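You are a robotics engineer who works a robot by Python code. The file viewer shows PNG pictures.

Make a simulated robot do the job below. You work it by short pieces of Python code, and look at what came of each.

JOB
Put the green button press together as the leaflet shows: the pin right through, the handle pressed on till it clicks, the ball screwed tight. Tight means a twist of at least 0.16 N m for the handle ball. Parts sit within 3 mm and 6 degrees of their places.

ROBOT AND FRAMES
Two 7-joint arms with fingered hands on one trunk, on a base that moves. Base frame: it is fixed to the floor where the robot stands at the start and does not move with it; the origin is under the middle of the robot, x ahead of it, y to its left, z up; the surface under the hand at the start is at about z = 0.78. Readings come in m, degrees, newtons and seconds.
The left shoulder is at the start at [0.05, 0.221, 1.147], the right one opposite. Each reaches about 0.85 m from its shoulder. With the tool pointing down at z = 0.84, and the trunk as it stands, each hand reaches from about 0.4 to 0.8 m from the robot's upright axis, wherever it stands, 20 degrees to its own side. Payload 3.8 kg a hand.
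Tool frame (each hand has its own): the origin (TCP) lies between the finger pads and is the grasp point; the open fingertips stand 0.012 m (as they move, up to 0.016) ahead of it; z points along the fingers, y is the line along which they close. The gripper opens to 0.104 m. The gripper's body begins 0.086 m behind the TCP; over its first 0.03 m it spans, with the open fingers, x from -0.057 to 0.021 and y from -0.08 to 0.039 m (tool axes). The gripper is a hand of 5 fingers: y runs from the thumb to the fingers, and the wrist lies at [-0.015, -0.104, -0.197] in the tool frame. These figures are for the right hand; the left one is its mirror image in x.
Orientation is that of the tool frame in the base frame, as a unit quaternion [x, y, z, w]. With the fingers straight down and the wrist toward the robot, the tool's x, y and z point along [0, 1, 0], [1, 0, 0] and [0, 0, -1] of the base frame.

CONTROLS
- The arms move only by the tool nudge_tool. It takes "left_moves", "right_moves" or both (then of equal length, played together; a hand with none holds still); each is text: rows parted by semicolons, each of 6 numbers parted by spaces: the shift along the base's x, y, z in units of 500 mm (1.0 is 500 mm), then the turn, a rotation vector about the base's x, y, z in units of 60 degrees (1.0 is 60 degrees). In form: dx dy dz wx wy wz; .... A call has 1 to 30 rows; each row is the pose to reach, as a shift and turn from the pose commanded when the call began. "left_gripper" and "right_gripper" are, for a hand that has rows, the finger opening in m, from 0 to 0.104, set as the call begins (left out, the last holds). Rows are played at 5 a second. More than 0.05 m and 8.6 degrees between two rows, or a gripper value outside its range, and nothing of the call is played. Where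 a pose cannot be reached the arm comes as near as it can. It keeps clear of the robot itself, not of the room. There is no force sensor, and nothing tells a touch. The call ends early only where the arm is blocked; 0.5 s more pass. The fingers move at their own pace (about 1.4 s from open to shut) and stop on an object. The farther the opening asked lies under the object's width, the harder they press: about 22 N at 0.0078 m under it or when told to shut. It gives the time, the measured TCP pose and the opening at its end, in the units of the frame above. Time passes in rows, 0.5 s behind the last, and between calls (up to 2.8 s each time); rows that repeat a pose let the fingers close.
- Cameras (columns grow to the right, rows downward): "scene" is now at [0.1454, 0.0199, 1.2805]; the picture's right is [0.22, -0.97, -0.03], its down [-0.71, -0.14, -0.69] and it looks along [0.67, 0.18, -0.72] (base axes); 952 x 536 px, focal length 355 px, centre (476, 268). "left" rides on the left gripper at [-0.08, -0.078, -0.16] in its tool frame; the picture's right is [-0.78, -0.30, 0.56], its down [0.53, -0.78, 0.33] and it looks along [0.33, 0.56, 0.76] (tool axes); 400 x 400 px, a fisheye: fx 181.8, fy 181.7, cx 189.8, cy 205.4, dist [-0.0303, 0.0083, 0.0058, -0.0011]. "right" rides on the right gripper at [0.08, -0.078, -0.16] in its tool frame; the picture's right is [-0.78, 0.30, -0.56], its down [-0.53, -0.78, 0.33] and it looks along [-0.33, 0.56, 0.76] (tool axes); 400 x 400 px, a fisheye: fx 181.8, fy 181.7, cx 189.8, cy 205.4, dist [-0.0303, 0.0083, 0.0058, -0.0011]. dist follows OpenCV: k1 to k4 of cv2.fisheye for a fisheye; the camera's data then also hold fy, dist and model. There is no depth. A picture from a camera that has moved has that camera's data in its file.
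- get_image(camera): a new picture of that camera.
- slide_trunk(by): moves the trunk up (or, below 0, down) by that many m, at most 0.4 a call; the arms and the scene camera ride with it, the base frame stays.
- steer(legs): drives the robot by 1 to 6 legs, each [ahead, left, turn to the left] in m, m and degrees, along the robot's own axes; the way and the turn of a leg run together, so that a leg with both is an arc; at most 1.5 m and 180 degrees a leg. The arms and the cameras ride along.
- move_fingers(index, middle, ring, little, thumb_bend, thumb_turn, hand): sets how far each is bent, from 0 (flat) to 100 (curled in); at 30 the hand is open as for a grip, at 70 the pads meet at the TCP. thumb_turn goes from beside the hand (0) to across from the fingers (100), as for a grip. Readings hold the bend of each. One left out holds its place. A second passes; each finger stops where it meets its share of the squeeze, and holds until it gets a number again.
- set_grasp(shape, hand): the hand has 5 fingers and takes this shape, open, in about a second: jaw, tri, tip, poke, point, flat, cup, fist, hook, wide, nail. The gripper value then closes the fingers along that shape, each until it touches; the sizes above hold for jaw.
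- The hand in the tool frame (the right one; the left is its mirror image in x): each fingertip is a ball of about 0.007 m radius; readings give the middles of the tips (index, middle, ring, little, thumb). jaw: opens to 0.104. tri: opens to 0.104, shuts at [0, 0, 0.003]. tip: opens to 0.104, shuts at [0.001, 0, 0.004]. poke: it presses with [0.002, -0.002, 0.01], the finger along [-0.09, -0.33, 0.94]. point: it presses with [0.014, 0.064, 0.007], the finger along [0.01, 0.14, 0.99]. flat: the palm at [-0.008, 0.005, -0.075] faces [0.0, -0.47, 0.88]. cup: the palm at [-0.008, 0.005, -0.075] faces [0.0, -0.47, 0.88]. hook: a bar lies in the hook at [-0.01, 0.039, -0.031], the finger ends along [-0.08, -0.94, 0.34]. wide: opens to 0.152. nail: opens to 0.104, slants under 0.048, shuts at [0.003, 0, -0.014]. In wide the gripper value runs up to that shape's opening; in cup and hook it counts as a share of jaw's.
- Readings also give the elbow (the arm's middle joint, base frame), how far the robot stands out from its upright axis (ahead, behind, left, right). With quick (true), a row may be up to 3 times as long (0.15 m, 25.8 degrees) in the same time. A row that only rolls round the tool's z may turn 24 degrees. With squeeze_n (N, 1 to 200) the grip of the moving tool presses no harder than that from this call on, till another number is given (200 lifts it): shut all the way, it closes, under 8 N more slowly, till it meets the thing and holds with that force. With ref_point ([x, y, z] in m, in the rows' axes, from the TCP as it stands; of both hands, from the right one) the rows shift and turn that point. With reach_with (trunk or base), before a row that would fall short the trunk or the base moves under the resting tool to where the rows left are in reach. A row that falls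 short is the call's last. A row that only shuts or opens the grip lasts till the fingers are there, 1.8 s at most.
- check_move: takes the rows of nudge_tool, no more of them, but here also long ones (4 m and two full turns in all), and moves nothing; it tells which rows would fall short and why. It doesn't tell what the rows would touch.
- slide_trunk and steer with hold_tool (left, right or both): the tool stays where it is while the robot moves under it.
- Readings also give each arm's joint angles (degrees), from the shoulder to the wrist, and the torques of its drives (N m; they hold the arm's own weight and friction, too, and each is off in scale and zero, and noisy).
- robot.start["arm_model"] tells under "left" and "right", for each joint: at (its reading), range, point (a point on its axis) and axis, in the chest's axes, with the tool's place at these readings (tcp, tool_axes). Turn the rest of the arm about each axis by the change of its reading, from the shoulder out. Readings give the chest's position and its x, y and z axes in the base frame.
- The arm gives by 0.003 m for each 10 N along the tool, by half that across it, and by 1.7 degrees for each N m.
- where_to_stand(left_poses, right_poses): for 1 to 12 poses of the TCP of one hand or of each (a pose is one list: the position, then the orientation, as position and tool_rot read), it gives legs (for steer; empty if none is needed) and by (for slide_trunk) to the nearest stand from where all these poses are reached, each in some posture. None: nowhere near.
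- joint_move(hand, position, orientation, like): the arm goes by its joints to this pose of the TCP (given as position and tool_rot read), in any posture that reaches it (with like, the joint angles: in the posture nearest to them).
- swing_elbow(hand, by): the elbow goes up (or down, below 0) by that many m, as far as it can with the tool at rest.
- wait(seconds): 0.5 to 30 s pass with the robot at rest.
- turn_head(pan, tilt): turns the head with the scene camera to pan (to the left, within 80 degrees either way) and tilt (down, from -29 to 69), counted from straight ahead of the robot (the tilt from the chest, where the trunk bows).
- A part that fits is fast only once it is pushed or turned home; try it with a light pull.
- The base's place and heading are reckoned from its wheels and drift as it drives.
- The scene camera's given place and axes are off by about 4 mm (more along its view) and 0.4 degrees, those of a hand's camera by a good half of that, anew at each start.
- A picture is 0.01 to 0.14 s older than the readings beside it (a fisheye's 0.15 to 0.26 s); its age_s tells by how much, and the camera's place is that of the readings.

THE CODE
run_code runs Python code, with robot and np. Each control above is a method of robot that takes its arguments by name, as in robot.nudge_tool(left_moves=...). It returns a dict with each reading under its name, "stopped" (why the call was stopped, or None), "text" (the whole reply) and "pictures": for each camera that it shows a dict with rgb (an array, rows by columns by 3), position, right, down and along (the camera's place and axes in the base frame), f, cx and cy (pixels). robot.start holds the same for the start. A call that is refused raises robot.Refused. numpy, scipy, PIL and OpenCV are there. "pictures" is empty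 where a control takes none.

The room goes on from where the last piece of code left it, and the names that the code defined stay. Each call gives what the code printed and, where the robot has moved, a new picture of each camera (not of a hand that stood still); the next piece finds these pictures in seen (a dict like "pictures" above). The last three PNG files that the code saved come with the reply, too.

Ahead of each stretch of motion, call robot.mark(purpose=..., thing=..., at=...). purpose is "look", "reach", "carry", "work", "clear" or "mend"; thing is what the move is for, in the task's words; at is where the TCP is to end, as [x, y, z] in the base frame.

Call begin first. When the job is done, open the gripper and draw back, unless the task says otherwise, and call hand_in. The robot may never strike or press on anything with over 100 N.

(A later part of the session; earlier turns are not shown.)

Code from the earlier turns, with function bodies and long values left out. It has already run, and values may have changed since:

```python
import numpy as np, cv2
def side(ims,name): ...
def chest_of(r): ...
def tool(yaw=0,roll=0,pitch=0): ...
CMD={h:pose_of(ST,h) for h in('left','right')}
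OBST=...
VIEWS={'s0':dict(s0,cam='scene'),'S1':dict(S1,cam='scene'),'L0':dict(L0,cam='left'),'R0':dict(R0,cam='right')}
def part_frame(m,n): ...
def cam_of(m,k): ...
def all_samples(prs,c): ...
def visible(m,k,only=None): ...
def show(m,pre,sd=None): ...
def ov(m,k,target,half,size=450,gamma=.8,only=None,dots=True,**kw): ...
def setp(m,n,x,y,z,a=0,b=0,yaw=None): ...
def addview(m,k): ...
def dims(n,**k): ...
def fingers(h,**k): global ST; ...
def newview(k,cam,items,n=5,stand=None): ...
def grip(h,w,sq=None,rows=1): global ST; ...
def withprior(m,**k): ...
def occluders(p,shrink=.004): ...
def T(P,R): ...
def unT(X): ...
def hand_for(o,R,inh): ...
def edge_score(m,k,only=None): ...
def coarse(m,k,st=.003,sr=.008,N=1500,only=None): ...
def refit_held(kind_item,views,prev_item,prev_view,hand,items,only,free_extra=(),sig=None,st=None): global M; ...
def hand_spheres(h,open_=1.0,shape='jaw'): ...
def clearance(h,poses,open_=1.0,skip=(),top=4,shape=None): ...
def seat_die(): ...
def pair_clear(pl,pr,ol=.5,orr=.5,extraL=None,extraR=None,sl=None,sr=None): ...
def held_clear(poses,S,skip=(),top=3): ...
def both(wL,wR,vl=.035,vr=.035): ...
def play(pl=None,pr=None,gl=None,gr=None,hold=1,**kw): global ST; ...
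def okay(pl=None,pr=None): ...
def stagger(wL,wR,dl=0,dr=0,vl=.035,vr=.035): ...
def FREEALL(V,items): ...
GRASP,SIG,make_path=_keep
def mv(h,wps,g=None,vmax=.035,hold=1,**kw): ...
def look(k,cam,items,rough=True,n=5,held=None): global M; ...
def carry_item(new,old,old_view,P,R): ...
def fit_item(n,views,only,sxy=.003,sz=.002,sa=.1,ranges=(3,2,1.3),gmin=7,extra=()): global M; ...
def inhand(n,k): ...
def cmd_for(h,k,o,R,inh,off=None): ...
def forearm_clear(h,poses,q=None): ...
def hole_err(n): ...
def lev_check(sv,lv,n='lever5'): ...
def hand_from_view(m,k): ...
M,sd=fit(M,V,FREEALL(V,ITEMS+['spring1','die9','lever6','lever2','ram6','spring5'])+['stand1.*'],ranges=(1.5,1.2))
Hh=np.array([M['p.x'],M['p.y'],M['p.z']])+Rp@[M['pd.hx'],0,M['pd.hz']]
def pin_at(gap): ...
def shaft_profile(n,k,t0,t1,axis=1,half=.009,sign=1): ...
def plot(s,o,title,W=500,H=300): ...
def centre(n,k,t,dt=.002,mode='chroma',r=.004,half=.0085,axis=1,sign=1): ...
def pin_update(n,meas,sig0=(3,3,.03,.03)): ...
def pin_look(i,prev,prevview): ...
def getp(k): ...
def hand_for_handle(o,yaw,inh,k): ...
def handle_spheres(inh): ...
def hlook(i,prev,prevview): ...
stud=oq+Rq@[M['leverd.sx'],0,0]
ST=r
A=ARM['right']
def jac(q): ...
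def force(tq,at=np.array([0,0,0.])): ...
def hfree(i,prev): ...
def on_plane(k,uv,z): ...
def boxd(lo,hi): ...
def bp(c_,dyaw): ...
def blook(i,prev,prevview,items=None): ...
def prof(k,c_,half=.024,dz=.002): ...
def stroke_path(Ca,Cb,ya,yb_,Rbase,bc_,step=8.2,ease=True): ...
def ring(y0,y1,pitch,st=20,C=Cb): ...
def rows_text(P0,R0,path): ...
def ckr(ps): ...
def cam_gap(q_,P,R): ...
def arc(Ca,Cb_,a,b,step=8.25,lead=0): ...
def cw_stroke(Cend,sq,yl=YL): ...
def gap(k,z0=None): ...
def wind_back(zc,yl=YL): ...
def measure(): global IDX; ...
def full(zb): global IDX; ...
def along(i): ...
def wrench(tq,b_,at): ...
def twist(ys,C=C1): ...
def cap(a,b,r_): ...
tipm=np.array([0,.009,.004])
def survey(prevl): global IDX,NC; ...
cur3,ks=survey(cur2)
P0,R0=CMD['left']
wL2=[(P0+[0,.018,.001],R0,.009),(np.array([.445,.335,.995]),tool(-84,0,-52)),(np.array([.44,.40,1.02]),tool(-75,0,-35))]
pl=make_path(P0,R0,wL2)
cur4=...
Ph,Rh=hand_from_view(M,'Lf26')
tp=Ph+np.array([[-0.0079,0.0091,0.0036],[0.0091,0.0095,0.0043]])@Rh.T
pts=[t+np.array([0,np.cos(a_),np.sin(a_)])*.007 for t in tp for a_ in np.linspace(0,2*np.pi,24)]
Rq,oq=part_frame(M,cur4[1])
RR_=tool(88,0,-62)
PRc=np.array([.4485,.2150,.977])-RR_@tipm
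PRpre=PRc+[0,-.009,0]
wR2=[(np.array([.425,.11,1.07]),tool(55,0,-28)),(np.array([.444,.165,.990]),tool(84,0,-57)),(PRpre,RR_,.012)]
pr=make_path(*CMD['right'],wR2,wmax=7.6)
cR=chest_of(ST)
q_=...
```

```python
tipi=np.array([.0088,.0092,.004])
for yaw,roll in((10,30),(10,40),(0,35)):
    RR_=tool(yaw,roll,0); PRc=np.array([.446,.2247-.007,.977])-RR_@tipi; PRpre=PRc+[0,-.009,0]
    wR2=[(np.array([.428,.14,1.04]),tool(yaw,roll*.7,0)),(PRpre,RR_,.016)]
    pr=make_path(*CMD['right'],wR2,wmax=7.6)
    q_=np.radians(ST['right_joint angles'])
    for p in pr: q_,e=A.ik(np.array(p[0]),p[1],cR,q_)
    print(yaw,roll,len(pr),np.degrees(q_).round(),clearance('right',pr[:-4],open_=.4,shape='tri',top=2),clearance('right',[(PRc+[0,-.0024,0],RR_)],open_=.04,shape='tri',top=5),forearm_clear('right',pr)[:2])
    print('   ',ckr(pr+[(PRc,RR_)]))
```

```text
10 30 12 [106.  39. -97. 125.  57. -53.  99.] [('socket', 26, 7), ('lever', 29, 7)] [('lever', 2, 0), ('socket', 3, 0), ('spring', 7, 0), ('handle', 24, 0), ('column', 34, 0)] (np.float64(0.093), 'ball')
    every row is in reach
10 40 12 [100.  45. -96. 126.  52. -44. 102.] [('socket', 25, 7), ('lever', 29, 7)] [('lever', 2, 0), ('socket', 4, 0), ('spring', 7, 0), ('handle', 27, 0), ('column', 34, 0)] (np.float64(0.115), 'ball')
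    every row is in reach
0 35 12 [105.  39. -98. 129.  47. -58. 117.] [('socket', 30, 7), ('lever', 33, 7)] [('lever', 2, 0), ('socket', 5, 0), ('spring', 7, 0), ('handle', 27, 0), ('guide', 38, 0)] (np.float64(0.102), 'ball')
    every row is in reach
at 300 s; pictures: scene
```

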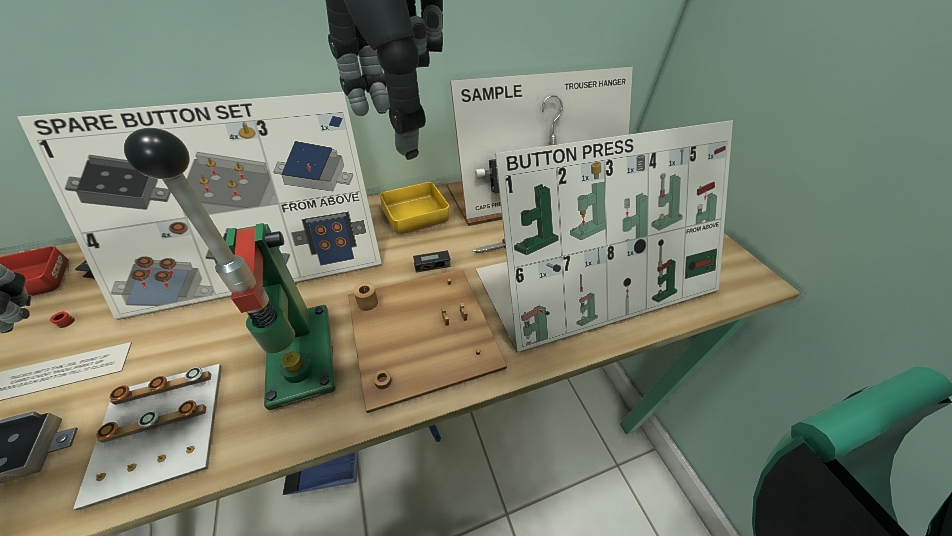

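```python
RR_=tool(10,35,0); PRc=np.array([.446,.2247-.007,.977])-RR_@tipi; PRpre=PRc+[0,-.009,0]
wR2=[(np.array([.428,.14,1.04]),tool(10,25,0)),(PRpre,RR_,.016)]
pr=make_path(*CMD['right'],wR2,wmax=7.6)
robot.mark(purpose='reach',thing='lever',at=list(map(float,PRc)))
r=play(pr=pr,gr=.005,hold=2)
print(r['right_fingertips'])
cur5,ks=survey(cur4)
Ph,Rh=hand_from_view(M,ks[0]); tp=Ph+np.array(r['right_fingertips'])[[0,1,4]]@Rh.T; print('tips',(tp*1000).round(1))
pts=[tp[0]+np.array([0,np.cos(a_),np.sin(a_)])*.007 for a_ in np.linspace(0,2*np.pi,24)]
side([ov(M,k,[.445,.218,.982],.03,size=600,gamma=.7,dots=False,pts=pts) for k in ks[:2]],'a.png')
```

```text
right t 303.2 pos [0.4394 0.1981 0.9765] err mm [0.8 0.4 1.3] rot err [-0.13 -0.1   0.01] w 0.0042 q [104.7, 41.8, -97.5, 125.3, 54.9, -47.8, 101.2] chest z 1.1454
[[0.0089, 0.0098, 0.0042], [-0.0091, 0.0091, 0.0044], [-0.0253, -0.0069, -0.0539], [-0.0365, -0.0082, -0.0618], [-0.0001, -0.01, 0.0038]]
coarse Rf28 4.48 -> 4.669 [-1.6  2.2  1.6  0.5  1.  -1.9]
median px: {'Rf28': (415, 0.24)}
Rf28 hand [0.4383 0.1977 0.9769] minus cmd [-0.3 -0.1  1.7] [-0.21  0.04 -0.18]
median px: {'Sf28': (640, 0.17)}
coarse Lf28 4.121 -> 4.155 [-0.1 -0.2 -2.6  0.7  0.5 -0.6]
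median px: {'Lf28': (554, 0.28)}
Lf28 hand [0.4394 0.3992 1.0211] minus cmd [-0.6 -0.8  1.1] [ 0.06 -0.18  0.02]
median px: {'Rf28': (64, 0.19), 'Sf28': (60, 0.17), 'Lf28': (46, 0.28)}
lever128 x=487.0(0.2) y=233.4(0.2) z=990.0(0.3) a=-0.1(0.7) b=-1.1(0.3) yaw=1.6(0.2)
median px: {'Rf28': (88, 0.15), 'Sf28': (91, 0.1), 'Lf28': (87, 0.18)}
handle128 x=448.3(0.3) y=232.3(0.2) z=989.8(0.3) a=0.2(0.1) b=-0.5(0.2)
median px: {'Rf28': (34, 0.09), 'Sf28': (36, 0.2), 'Lf28': (31, 0.12)}
ball128 x=447.3(0.2) y=232.1(0.1) z=1135.2(0.1) a=0.0(0.0) b=0.0(0.0)
median px: {'Rf28': (415, 0.2), 'Sf28': (647, 0.17), 'Lf28': (559, 0.28)}
median px: {'Rf28': (63, 0.18), 'Sf28': (61, 0.15), 'Lf28': (47, 0.29)}
lever128 x=487.0(0.2) y=233.5(0.2) z=989.8(0.3) a=-0.1(0.7) b=-0.9(0.3) yaw=1.7(0.2)
median px: {'Rf28': (88, 0.15), 'Sf28': (91, 0.09), 'Lf28': (87, 0.19)}
handle128 x=448.3(0.3) y=232.3(0.2) z=989.8(0.3) a=0.1(0.1) b=-0.4(0.2)
median px: {'Rf28': (34, 0.11), 'Sf28': (36, 0.19), 'Lf28': (31, 0.12)}
ball128 x=447.4(0.2) y=232.2(0.1) z=1135.1(0.1) a=0.0(0.0) b=0.0(0.0)
lever at stud [448.2 232.3 989.2] at hole [-0.77 -0.14  0.8 ] | press axis y 234.6 ram y 234.4
tips [[446.3 208.9 978.5]
 [448.1 194.3 968. ]
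 [428.1 198.  973.7]]
at 303 s; pictures: scene, right, a.png
```

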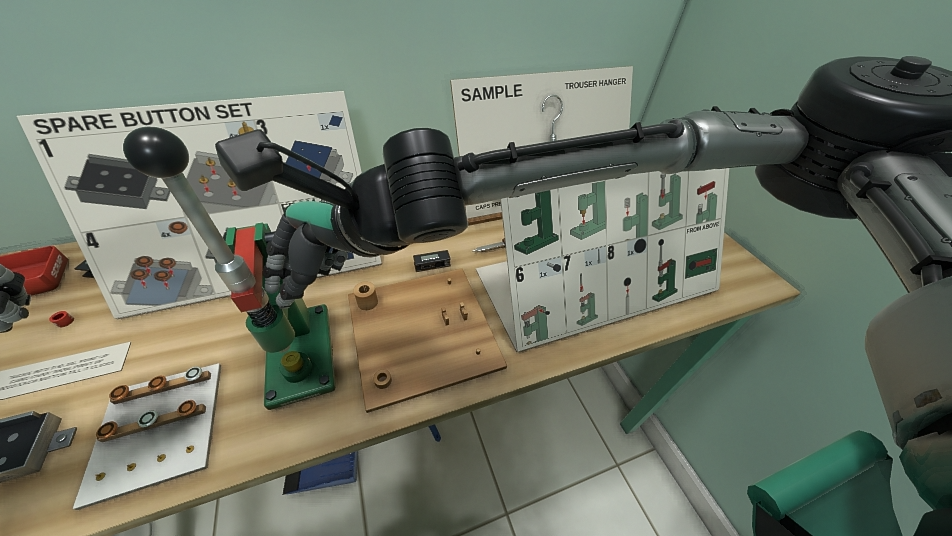

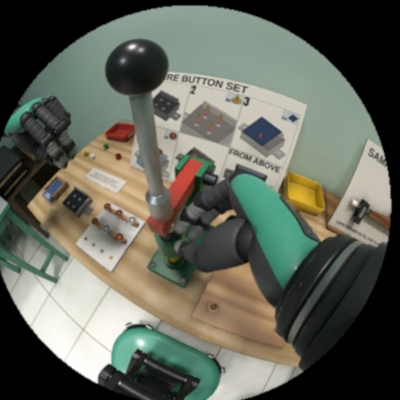

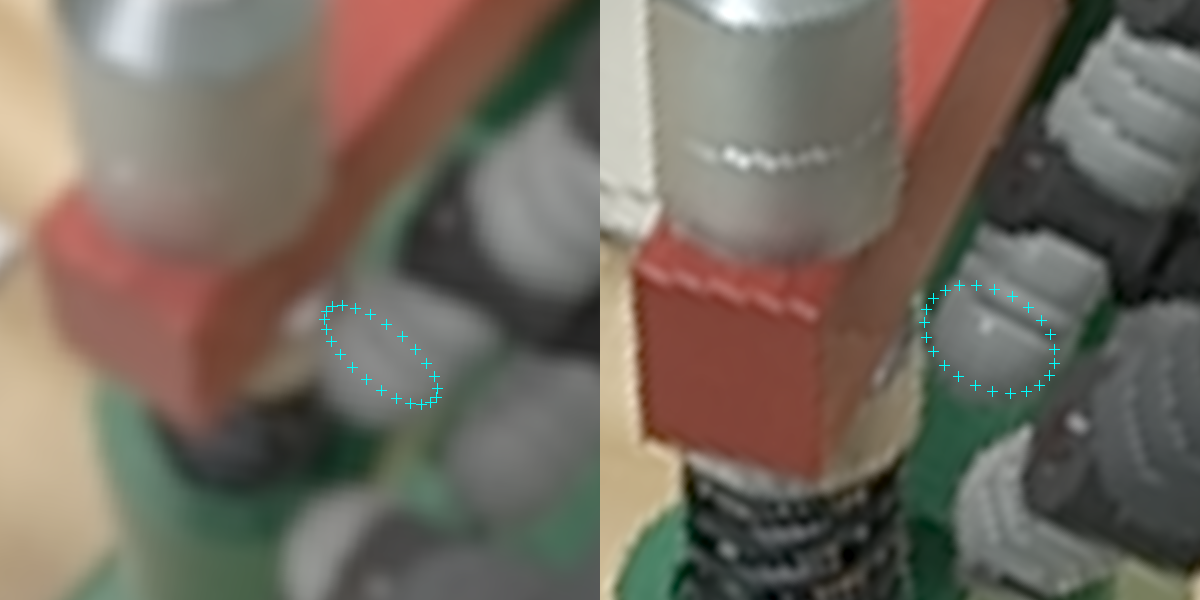

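```python
P0,R0=CMD['right']
pr=[(P0+[0,s,-.0015*min(1,s/.004)],R0) for s in(.002,.004,.0055,.0065,.0072,.0078,.0082)]
robot.mark(purpose='work',thing='lever (square it in the fork)',at=list(map(float,pr[-1][0])))
r=play(pr=pr,hold=2)
for n_,dy in zip(cur5,(.0008,.0016,.0016)): M[n_+'.y']+=dy
M[cur5[0]+'.yaw']=.008
cur6,ks=survey(cur5)
side([ov(M,k,stud+[.02,0,-.005],.05,size=480,gamma=.7) for k in ks],'b.png')
side([ov(M,k,stud+[.02,0,.06],.11,size=480) for k in ks],'a.png')
```

```text
right t 305.2 pos [0.4393 0.2052 0.9756] err mm [ 0.7 -0.7  1.9] rot err [-0.13 -0.1   0.01] w 0.004 q [104.1, 40.2, -97.3, 124.5, 54.0, -48.3, 102.2] chest z 1.1454
coarse Rf29 4.826 -> 4.973 [-2.7 -0.2  1.1 -0.4 -0.1  0. ]
median px: {'Rf29': (368, 0.25)}
Rf29 hand [0.4388 0.2054 0.9743] minus cmd [ 0.2 -0.5  0.5] [-0.17  0.07 -0.24]
median px: {'Sf29': (571, 0.18)}
coarse Lf29 4.071 -> 4.183 [ 0.5 -0.4  0.5  0.4  1.5 -0.4]
median px: {'Lf29': (560, 0.26)}
Lf29 hand [0.4399 0.3994 1.0207] minus cmd [-0.1 -0.6  0.7] [ 0.02 -0.06  0.07]
median px: {'Rf29': (59, 0.16), 'Sf29': (57, 0.17), 'Lf29': (44, 0.24)}
lever129 x=487.0(0.2) y=234.2(0.2) z=989.6(0.3) a=0.1(0.8) b=-1.1(0.3) yaw=0.7(0.2)
median px: {'Rf29': (89, 0.21), 'Sf29': (91, 0.11), 'Lf29': (88, 0.2)}
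handle129 x=448.2(0.3) y=233.6(0.2) z=989.7(0.3) a=0.0(0.1) b=-0.4(0.2)
median px: {'Rf29': (34, 0.1), 'Sf29': (36, 0.22), 'Lf29': (31, 0.13)}
ball129 x=447.3(0.2) y=233.7(0.1) z=1135.1(0.1) a=0.0(0.0) b=0.0(0.0)
median px: {'Rf29': (374, 0.22), 'Sf29': (575, 0.16), 'Lf29': (560, 0.27)}
median px: {'Rf29': (59, 0.15), 'Sf29': (57, 0.15), 'Lf29': (44, 0.24)}
lever129 x=487.0(0.2) y=234.1(0.2) z=989.6(0.3) a=0.2(0.8) b=-1.2(0.3) yaw=0.8(0.2)
median px: {'Rf29': (89, 0.2), 'Sf29': (91, 0.12), 'Lf29': (88, 0.2)}
handle129 x=448.1(0.3) y=233.5(0.2) z=989.7(0.3) a=0.0(0.1) b=-0.4(0.2)
median px: {'Rf29': (34, 0.11), 'Sf29': (36, 0.2), 'Lf29': (31, 0.13)}
ball129 x=447.2(0.2) y=233.6(0.1) z=1135.0(0.1) a=0.0(0.0) b=0.0(0.0)
lever at stud [448.2 233.6 988.8] at hole [-0.65 -0.14  0.81] | press axis y 234.6 ram y 234.4
at 305 s; pictures: scene, right, b.png, a.png
```

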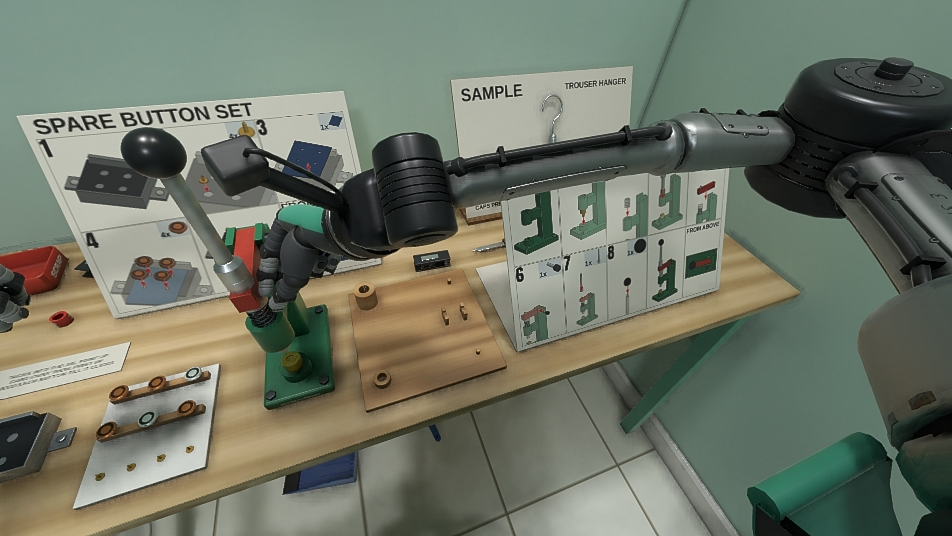

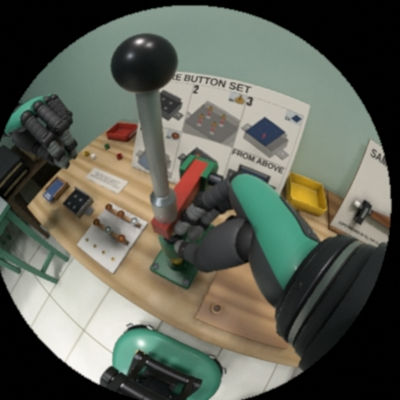

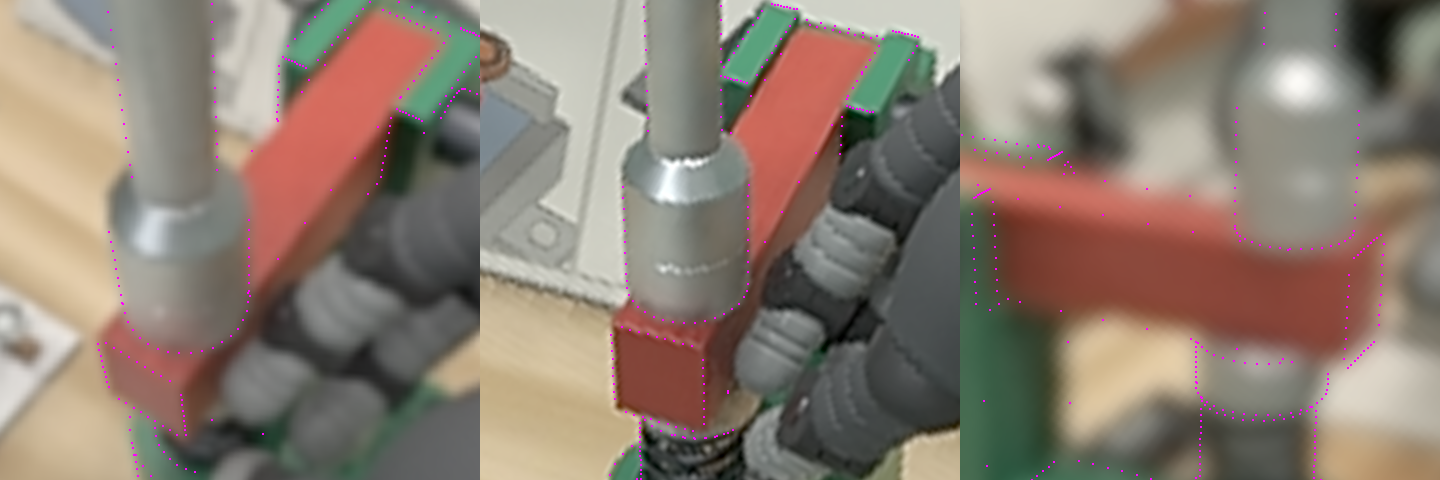

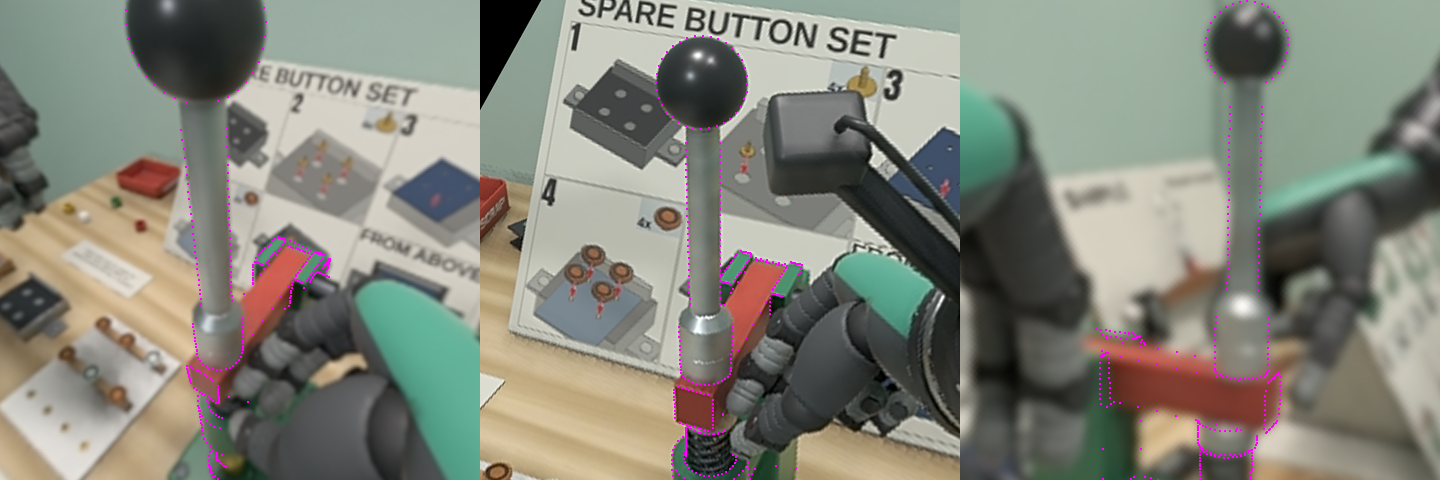

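```python
P0,R0=CMD['right']
r=play(pr=[(P0+[0,s,0],R0) for s in(.0004,.0007)],hold=0)
P0,R0=CMD['right']
Rrest=tool(5,10,0); Prest=np.array([.39,.07,1.06])
robot.mark(purpose='clear',thing='lever',at=list(map(float,Prest)))
r=mv('right',[(P0+[-.003,-.035,.008],R0,.012)],hold=1)
for n_,dy in zip(cur6,(.0003,.0006,.0006)): M[n_+'.y']+=dy
cur7,ks=survey(cur6)
side([ov(M,k,stud+[.02,0,.0],.19,size=480) for k in ks],'a.png')
```

```text
right t 305.7 pos [0.4374 0.2055 0.9748] err mm [-1.2 -1.1  1.1] rot err [-0.13 -0.1   0.01] w 0.0036 q [104.1, 40.0, -97.2, 124.5, 54.1, -48.5, 102.3] chest z 1.1454
right t 307.3 pos [0.4363 0.1716 0.9826] err mm [ 0.7 -0.   0.9] rot err [-0.13 -0.1   0.01] w 0.0037 q [105.0, 47.5, -96.8, 128.2, 57.7, -47.2, 97.3] chest z 1.1454
coarse Rf30 4.083 -> 4.515 [-1.   1.5  0.1 -0.9  0.4 -0.5]
median px: {'Rf30': (579, 0.19)}
Rf30 hand [0.4359 0.1722 0.9824] minus cmd [0.3 0.6 0.7] [-0.19 -0.08 -0.15]
median px: {'Sf30': (787, 0.2)}
coarse Lf30 4.088 -> 4.175 [ 0.2 -0.3 -1.5  0.7  1.2 -0. ]
median px: {'Lf30': (553, 0.27)}
Lf30 hand [0.4398 0.3993 1.0205] minus cmd [-0.2 -0.7  0.5] [-0.   -0.11  0.06]
median px: {'Rf30': (64, 0.15), 'Sf30': (61, 0.2), 'Lf30': (43, 0.2)}
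lever130 x=487.0(0.2) y=234.2(0.2) z=989.6(0.3) a=0.1(0.7) b=-0.9(0.3) yaw=0.2(0.3)
median px: {'Rf30': (89, 0.15), 'Sf30': (91, 0.11), 'Lf30': (85, 0.19)}
handle130 x=448.2(0.2) y=234.2(0.2) z=989.6(0.3) a=0.1(0.1) b=-0.5(0.2)
median px: {'Rf30': (33, 0.05), 'Sf30': (36, 0.18), 'Lf30': (31, 0.13)}
ball130 x=447.2(0.2) y=234.1(0.2) z=1135.0(0.1) a=0.0(0.0) b=0.0(0.0)
median px: {'Rf30': (576, 0.19), 'Sf30': (784, 0.19), 'Lf30': (554, 0.26)}
median px: {'Rf30': (64, 0.15), 'Sf30': (61, 0.2), 'Lf30': (43, 0.2)}
lever130 x=486.9(0.2) y=234.2(0.2) z=989.6(0.3) a=0.1(0.7) b=-0.9(0.3) yaw=0.2(0.3)
median px: {'Rf30': (89, 0.15), 'Sf30': (91, 0.11), 'Lf30': (85, 0.19)}
handle130 x=448.2(0.2) y=234.2(0.2) z=989.6(0.3) a=0.1(0.1) b=-0.5(0.2)
median px: {'Rf30': (33, 0.05), 'Sf30': (36, 0.18), 'Lf30': (31, 0.13)}
ball130 x=447.2(0.2) y=234.1(0.2) z=1135.0(0.1) a=0.0(0.0) b=0.0(0.0)
lever at stud [448.1 234.  989. ] at hole [-0.79 -0.49  0.57] | press axis y 234.6 ram y 234.4
at 307 s; pictures: scene, right, a.png
```

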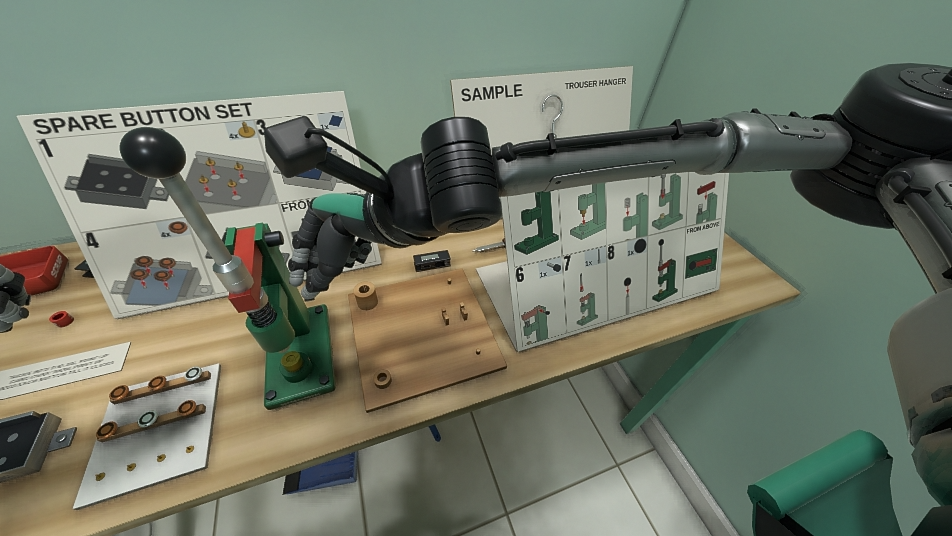

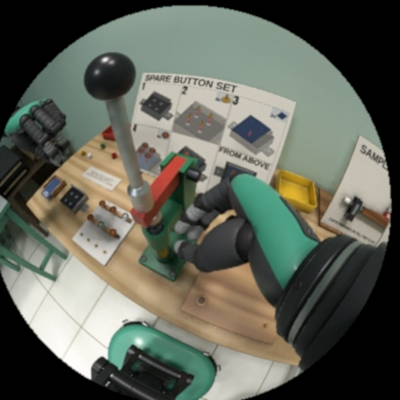

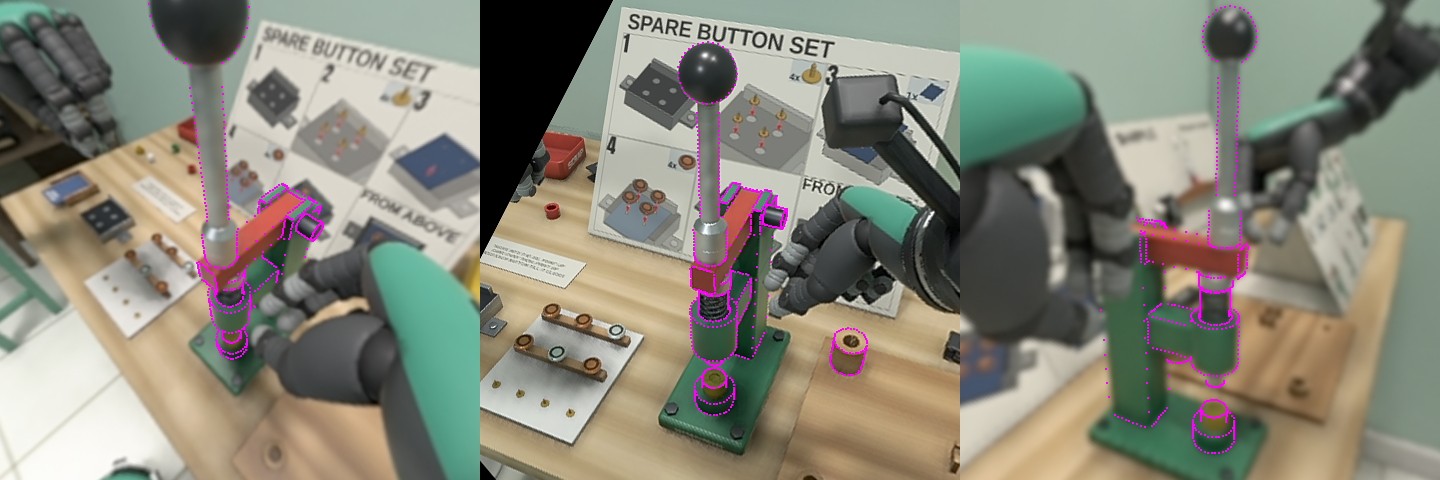

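```python
P0,R0=CMD['right']
pr=make_path(P0,R0,[(P0+[-.02,-.04,.025],tool(8,26,0)),(Prest,Rrest)]); pl=[CMD['left']]*len(pr)
print(clearance('right',pr[:2],open_=.35,shape='tri'),clearance('right',pr[2:],open_=.8,shape='tri'),forearm_clear('right',pr)[:2],clearance('left',pl[:1],open_=.8,shape='tri'))
if okay(pl=pl,pr=pr):
    r=play(pl=pl,pr=pr,gl=.08,gr=.08,hold=2)
    cur8,ks=survey(cur7)
    for old,new,prims in(('pin8','pin9',('pinhead',)),('die9','die20',None),('ram6','ram20',None)):
        setp(M,new,*[M[old+'.'+c_] for c_ in'xyzab'],yaw=M[old+'.yaw'] if old+'.yaw' in M else None)
        for k in ks: VIEWS[k]['items']=[new if x==old else x for x in VIEWS[k]['items']]
        show(M,[old]); fit_item(new,ks,prims,sxy=.002,sz=.002,sa=.03,gmin=4,ranges=(1.8,1.2))
    side([ov(M,ks[1],Hh+[0,-.015,0],.03,size=480,dots=False),ov(M,ks[2],Hh+[0,.02,0],.04,size=480,dots=False,gamma=.6),ov(M,ks[0],Hh+[0,-.015,0],.035,size=480,dots=False)],'a.png')
    side([ov(M,k,[.46,.235,.97],.2,size=480,dots=False) for k in ks],'b.png')
```

```text
[('socket', 42, 0), ('lever', 46, 0), ('spring', 49, 0), ('handle', 53, 0)] [('socket', 87, 0), ('handle', 92, 0), ('lever', 97, 0), ('pinhead', 98, 0)] (np.float64(0.135), 'ball') [('socket', 108, 0), ('handle', 110, 0), ('lever', 118, 0), ('ball', 122, 0)]
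every row is in reach
left t 309.0 pos [0.4404 0.3998 1.0191] err mm [ 0.4 -0.2 -0.9] rot err [ 0.01 -0.1   0.34] w 0.0807 q [9.5, 69.9, 9.7, 104.5, 137.4, -71.2, -66.7] chest z 1.1474
right t 309.0 pos [0.3904 0.0708 1.0614] err mm [0.4 0.8 1.4] rot err [ 0.14  0.15 -0.11] w 0.0823 q [124.8, 53.9, -91.1, 137.1, 80.2, -77.0, 85.6] chest z 1.1474
coarse Rf31 4.528 -> 4.559 [-0.4  1.  -1.2 -0.   0.8  0.2]
median px: {'Rf31': (727, 0.21)}
Rf31 hand [0.3903 0.0707 1.0615] minus cmd [0.3 0.7 1.5] [ 0.23  0.19 -0.34]
median px: {'Sf31': (787, 0.19)}
coarse Lf31 4.164 -> 4.382 [ 0.6 -0.6 -0.2  0.9  1.9  0. ]
median px: {'Lf31': (645, 0.25)}
Lf31 hand [0.4398 0.3996 1.0204] minus cmd [-0.2 -0.4  0.4] [ 0.05 -0.09  0.07]
median px: {'Rf31': (62, 0.18), 'Sf31': (61, 0.21), 'Lf31': (45, 0.21)}
lever131 x=486.9(0.3) y=234.1(0.2) z=989.7(0.3) a=-0.0(0.8) b=-1.2(0.3) yaw=0.1(0.3)
median px: {'Rf31': (88, 0.18), 'Sf31': (91, 0.13), 'Lf31': (87, 0.17)}
handle131 x=448.2(0.3) y=234.3(0.2) z=989.7(0.3) a=0.2(0.2) b=-0.5(0.2)
median px: {'Rf31': (36, 0.17), 'Sf31': (36, 0.23), 'Lf31': (31, 0.14)}
ball131 x=447.5(0.3) y=234.1(0.2) z=1135.0(0.2) a=0.0(0.0) b=0.0(0.0)
median px: {'Rf31': (725, 0.21), 'Sf31': (782, 0.19), 'Lf31': (644, 0.25)}
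median px: {'Rf31': (62, 0.18), 'Sf31': (61, 0.19), 'Lf31': (44, 0.19)}
lever131 x=487.0(0.3) y=234.0(0.2) z=989.9(0.3) a=-0.0(0.8) b=-1.4(0.3) yaw=0.0(0.3)
median px: {'Rf31': (89, 0.18), 'Sf31': (91, 0.14), 'Lf31': (87, 0.17)}
handle131 x=448.3(0.3) y=234.3(0.2) z=989.7(0.3) a=0.2(0.2) b=-0.5(0.2)
median px: {'Rf31': (36, 0.17), 'Sf31': (36, 0.22), 'Lf31': (31, 0.13)}
ball131 x=447.6(0.3) y=234.1(0.2) z=1135.0(0.2) a=0.0(0.0) b=0.0(0.0)
lever at stud [448.2 234.  988.9] at hole [-0.64 -0.77  1.25] | press axis y 234.6 ram y 234.4
pin8 x=528.8 y=216.0 z=978.1 a=0.0 b=0.0 yaw=0.2
median px: {'Rf31': (52, 0.32), 'Sf31': (53, 0.21)}
pin9 x=528.7(1.1) y=216.4(0.3) z=977.1(1.0) a=-0.6(1.1) b=-0.0(1.7) yaw=0.3(1.2)
die9 x=454.5 y=234.9 z=830.6 a=0.0 b=-0.0
median px: {'Rf31': (723, 0.21), 'Sf31': (777, 0.19), 'Lf31': (662, 0.27)}
die20 x=454.0(0.3) y=234.9(0.2) z=831.0(0.5) a=0.4(1.2) b=-0.7(1.3)
ram6 x=454.6 y=234.4 z=964.9 a=-0.1 b=0.1
median px: {'Rf31': (729, 0.21), 'Sf31': (785, 0.18), 'Lf31': (666, 0.27)}
ram20 x=454.6(0.3) y=234.5(0.2) z=965.1(0.3) a=0.4(0.3) b=0.1(0.3)
at 309 s; pictures: scene, right, left, a.png, b.png
```

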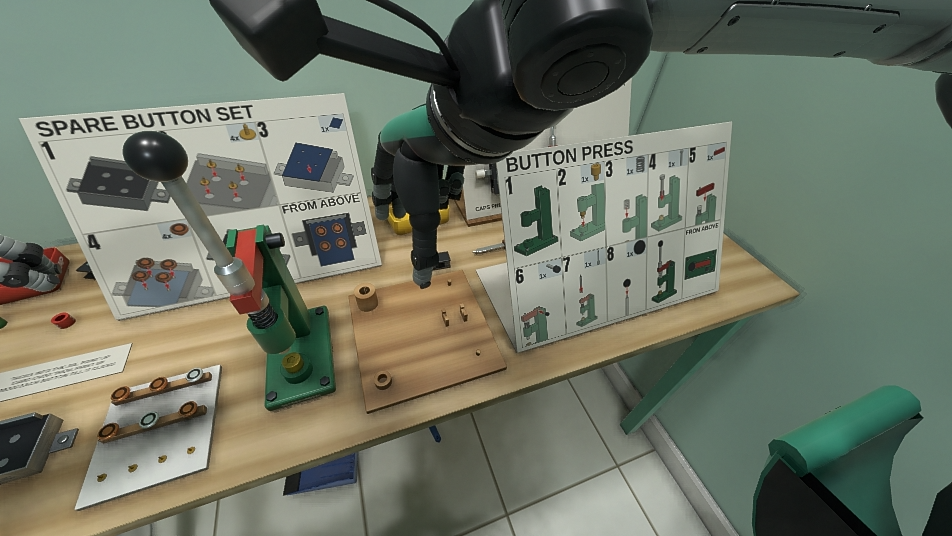

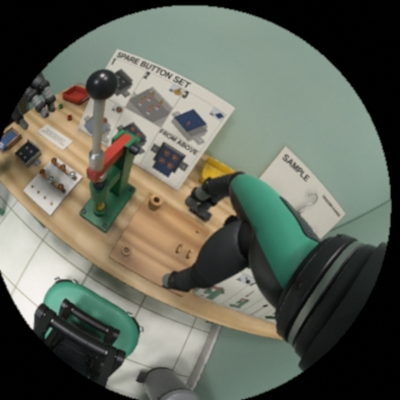

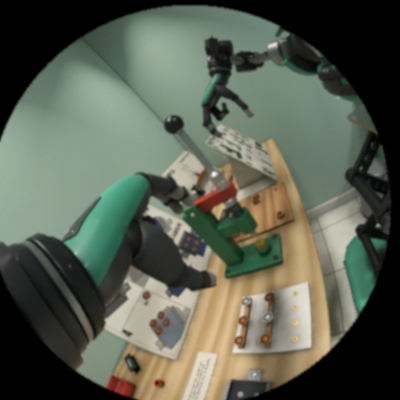

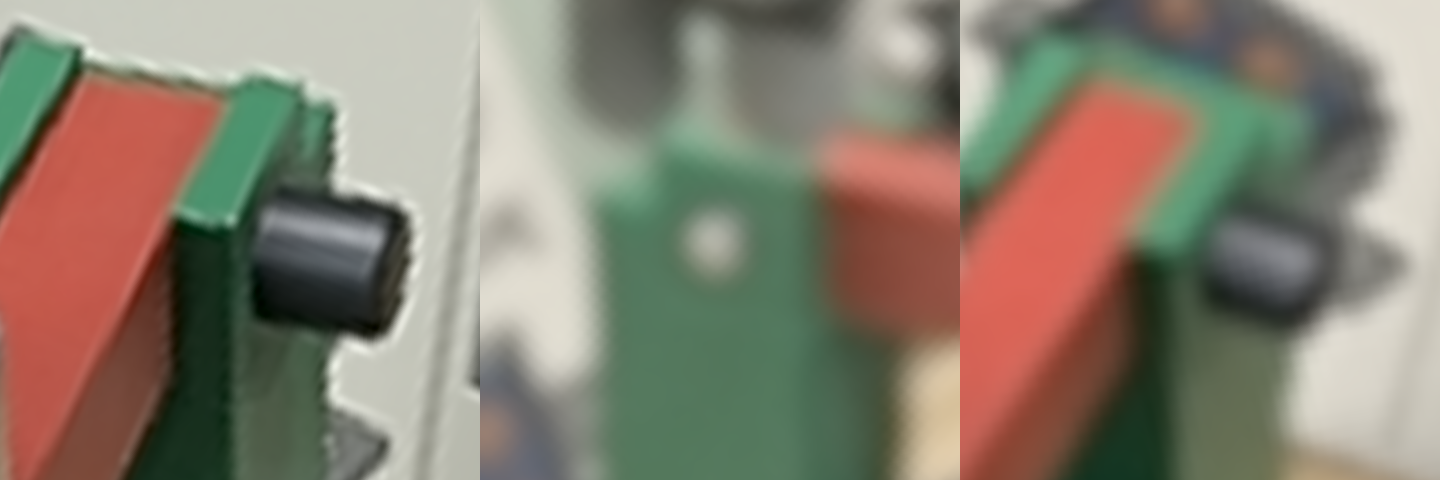

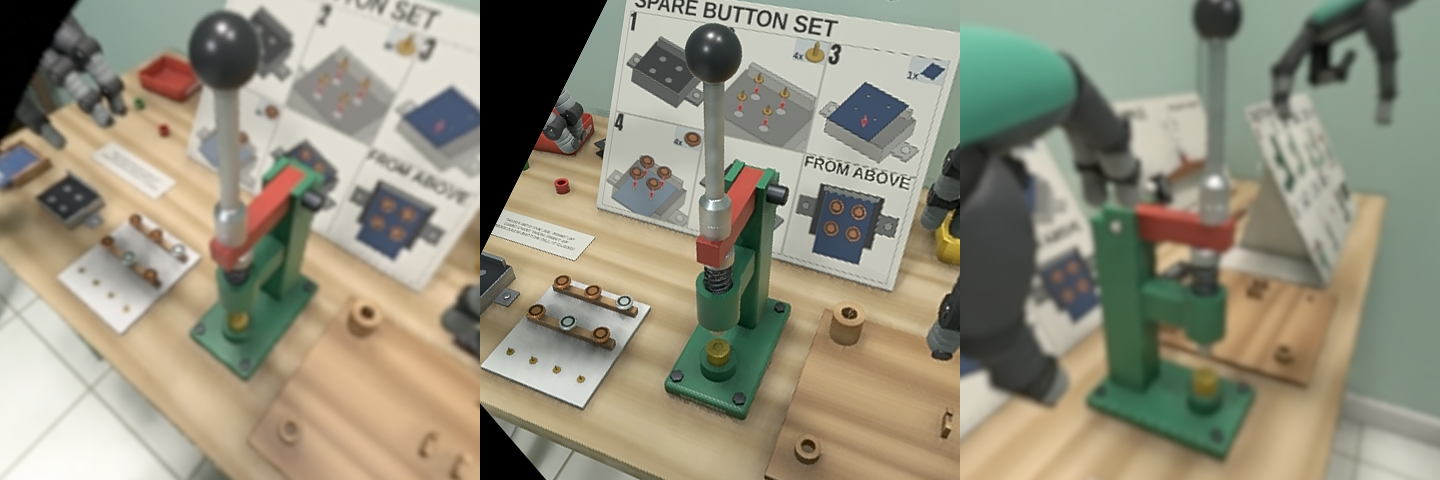

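Request:
hand_in()

```text
Handed in.
```

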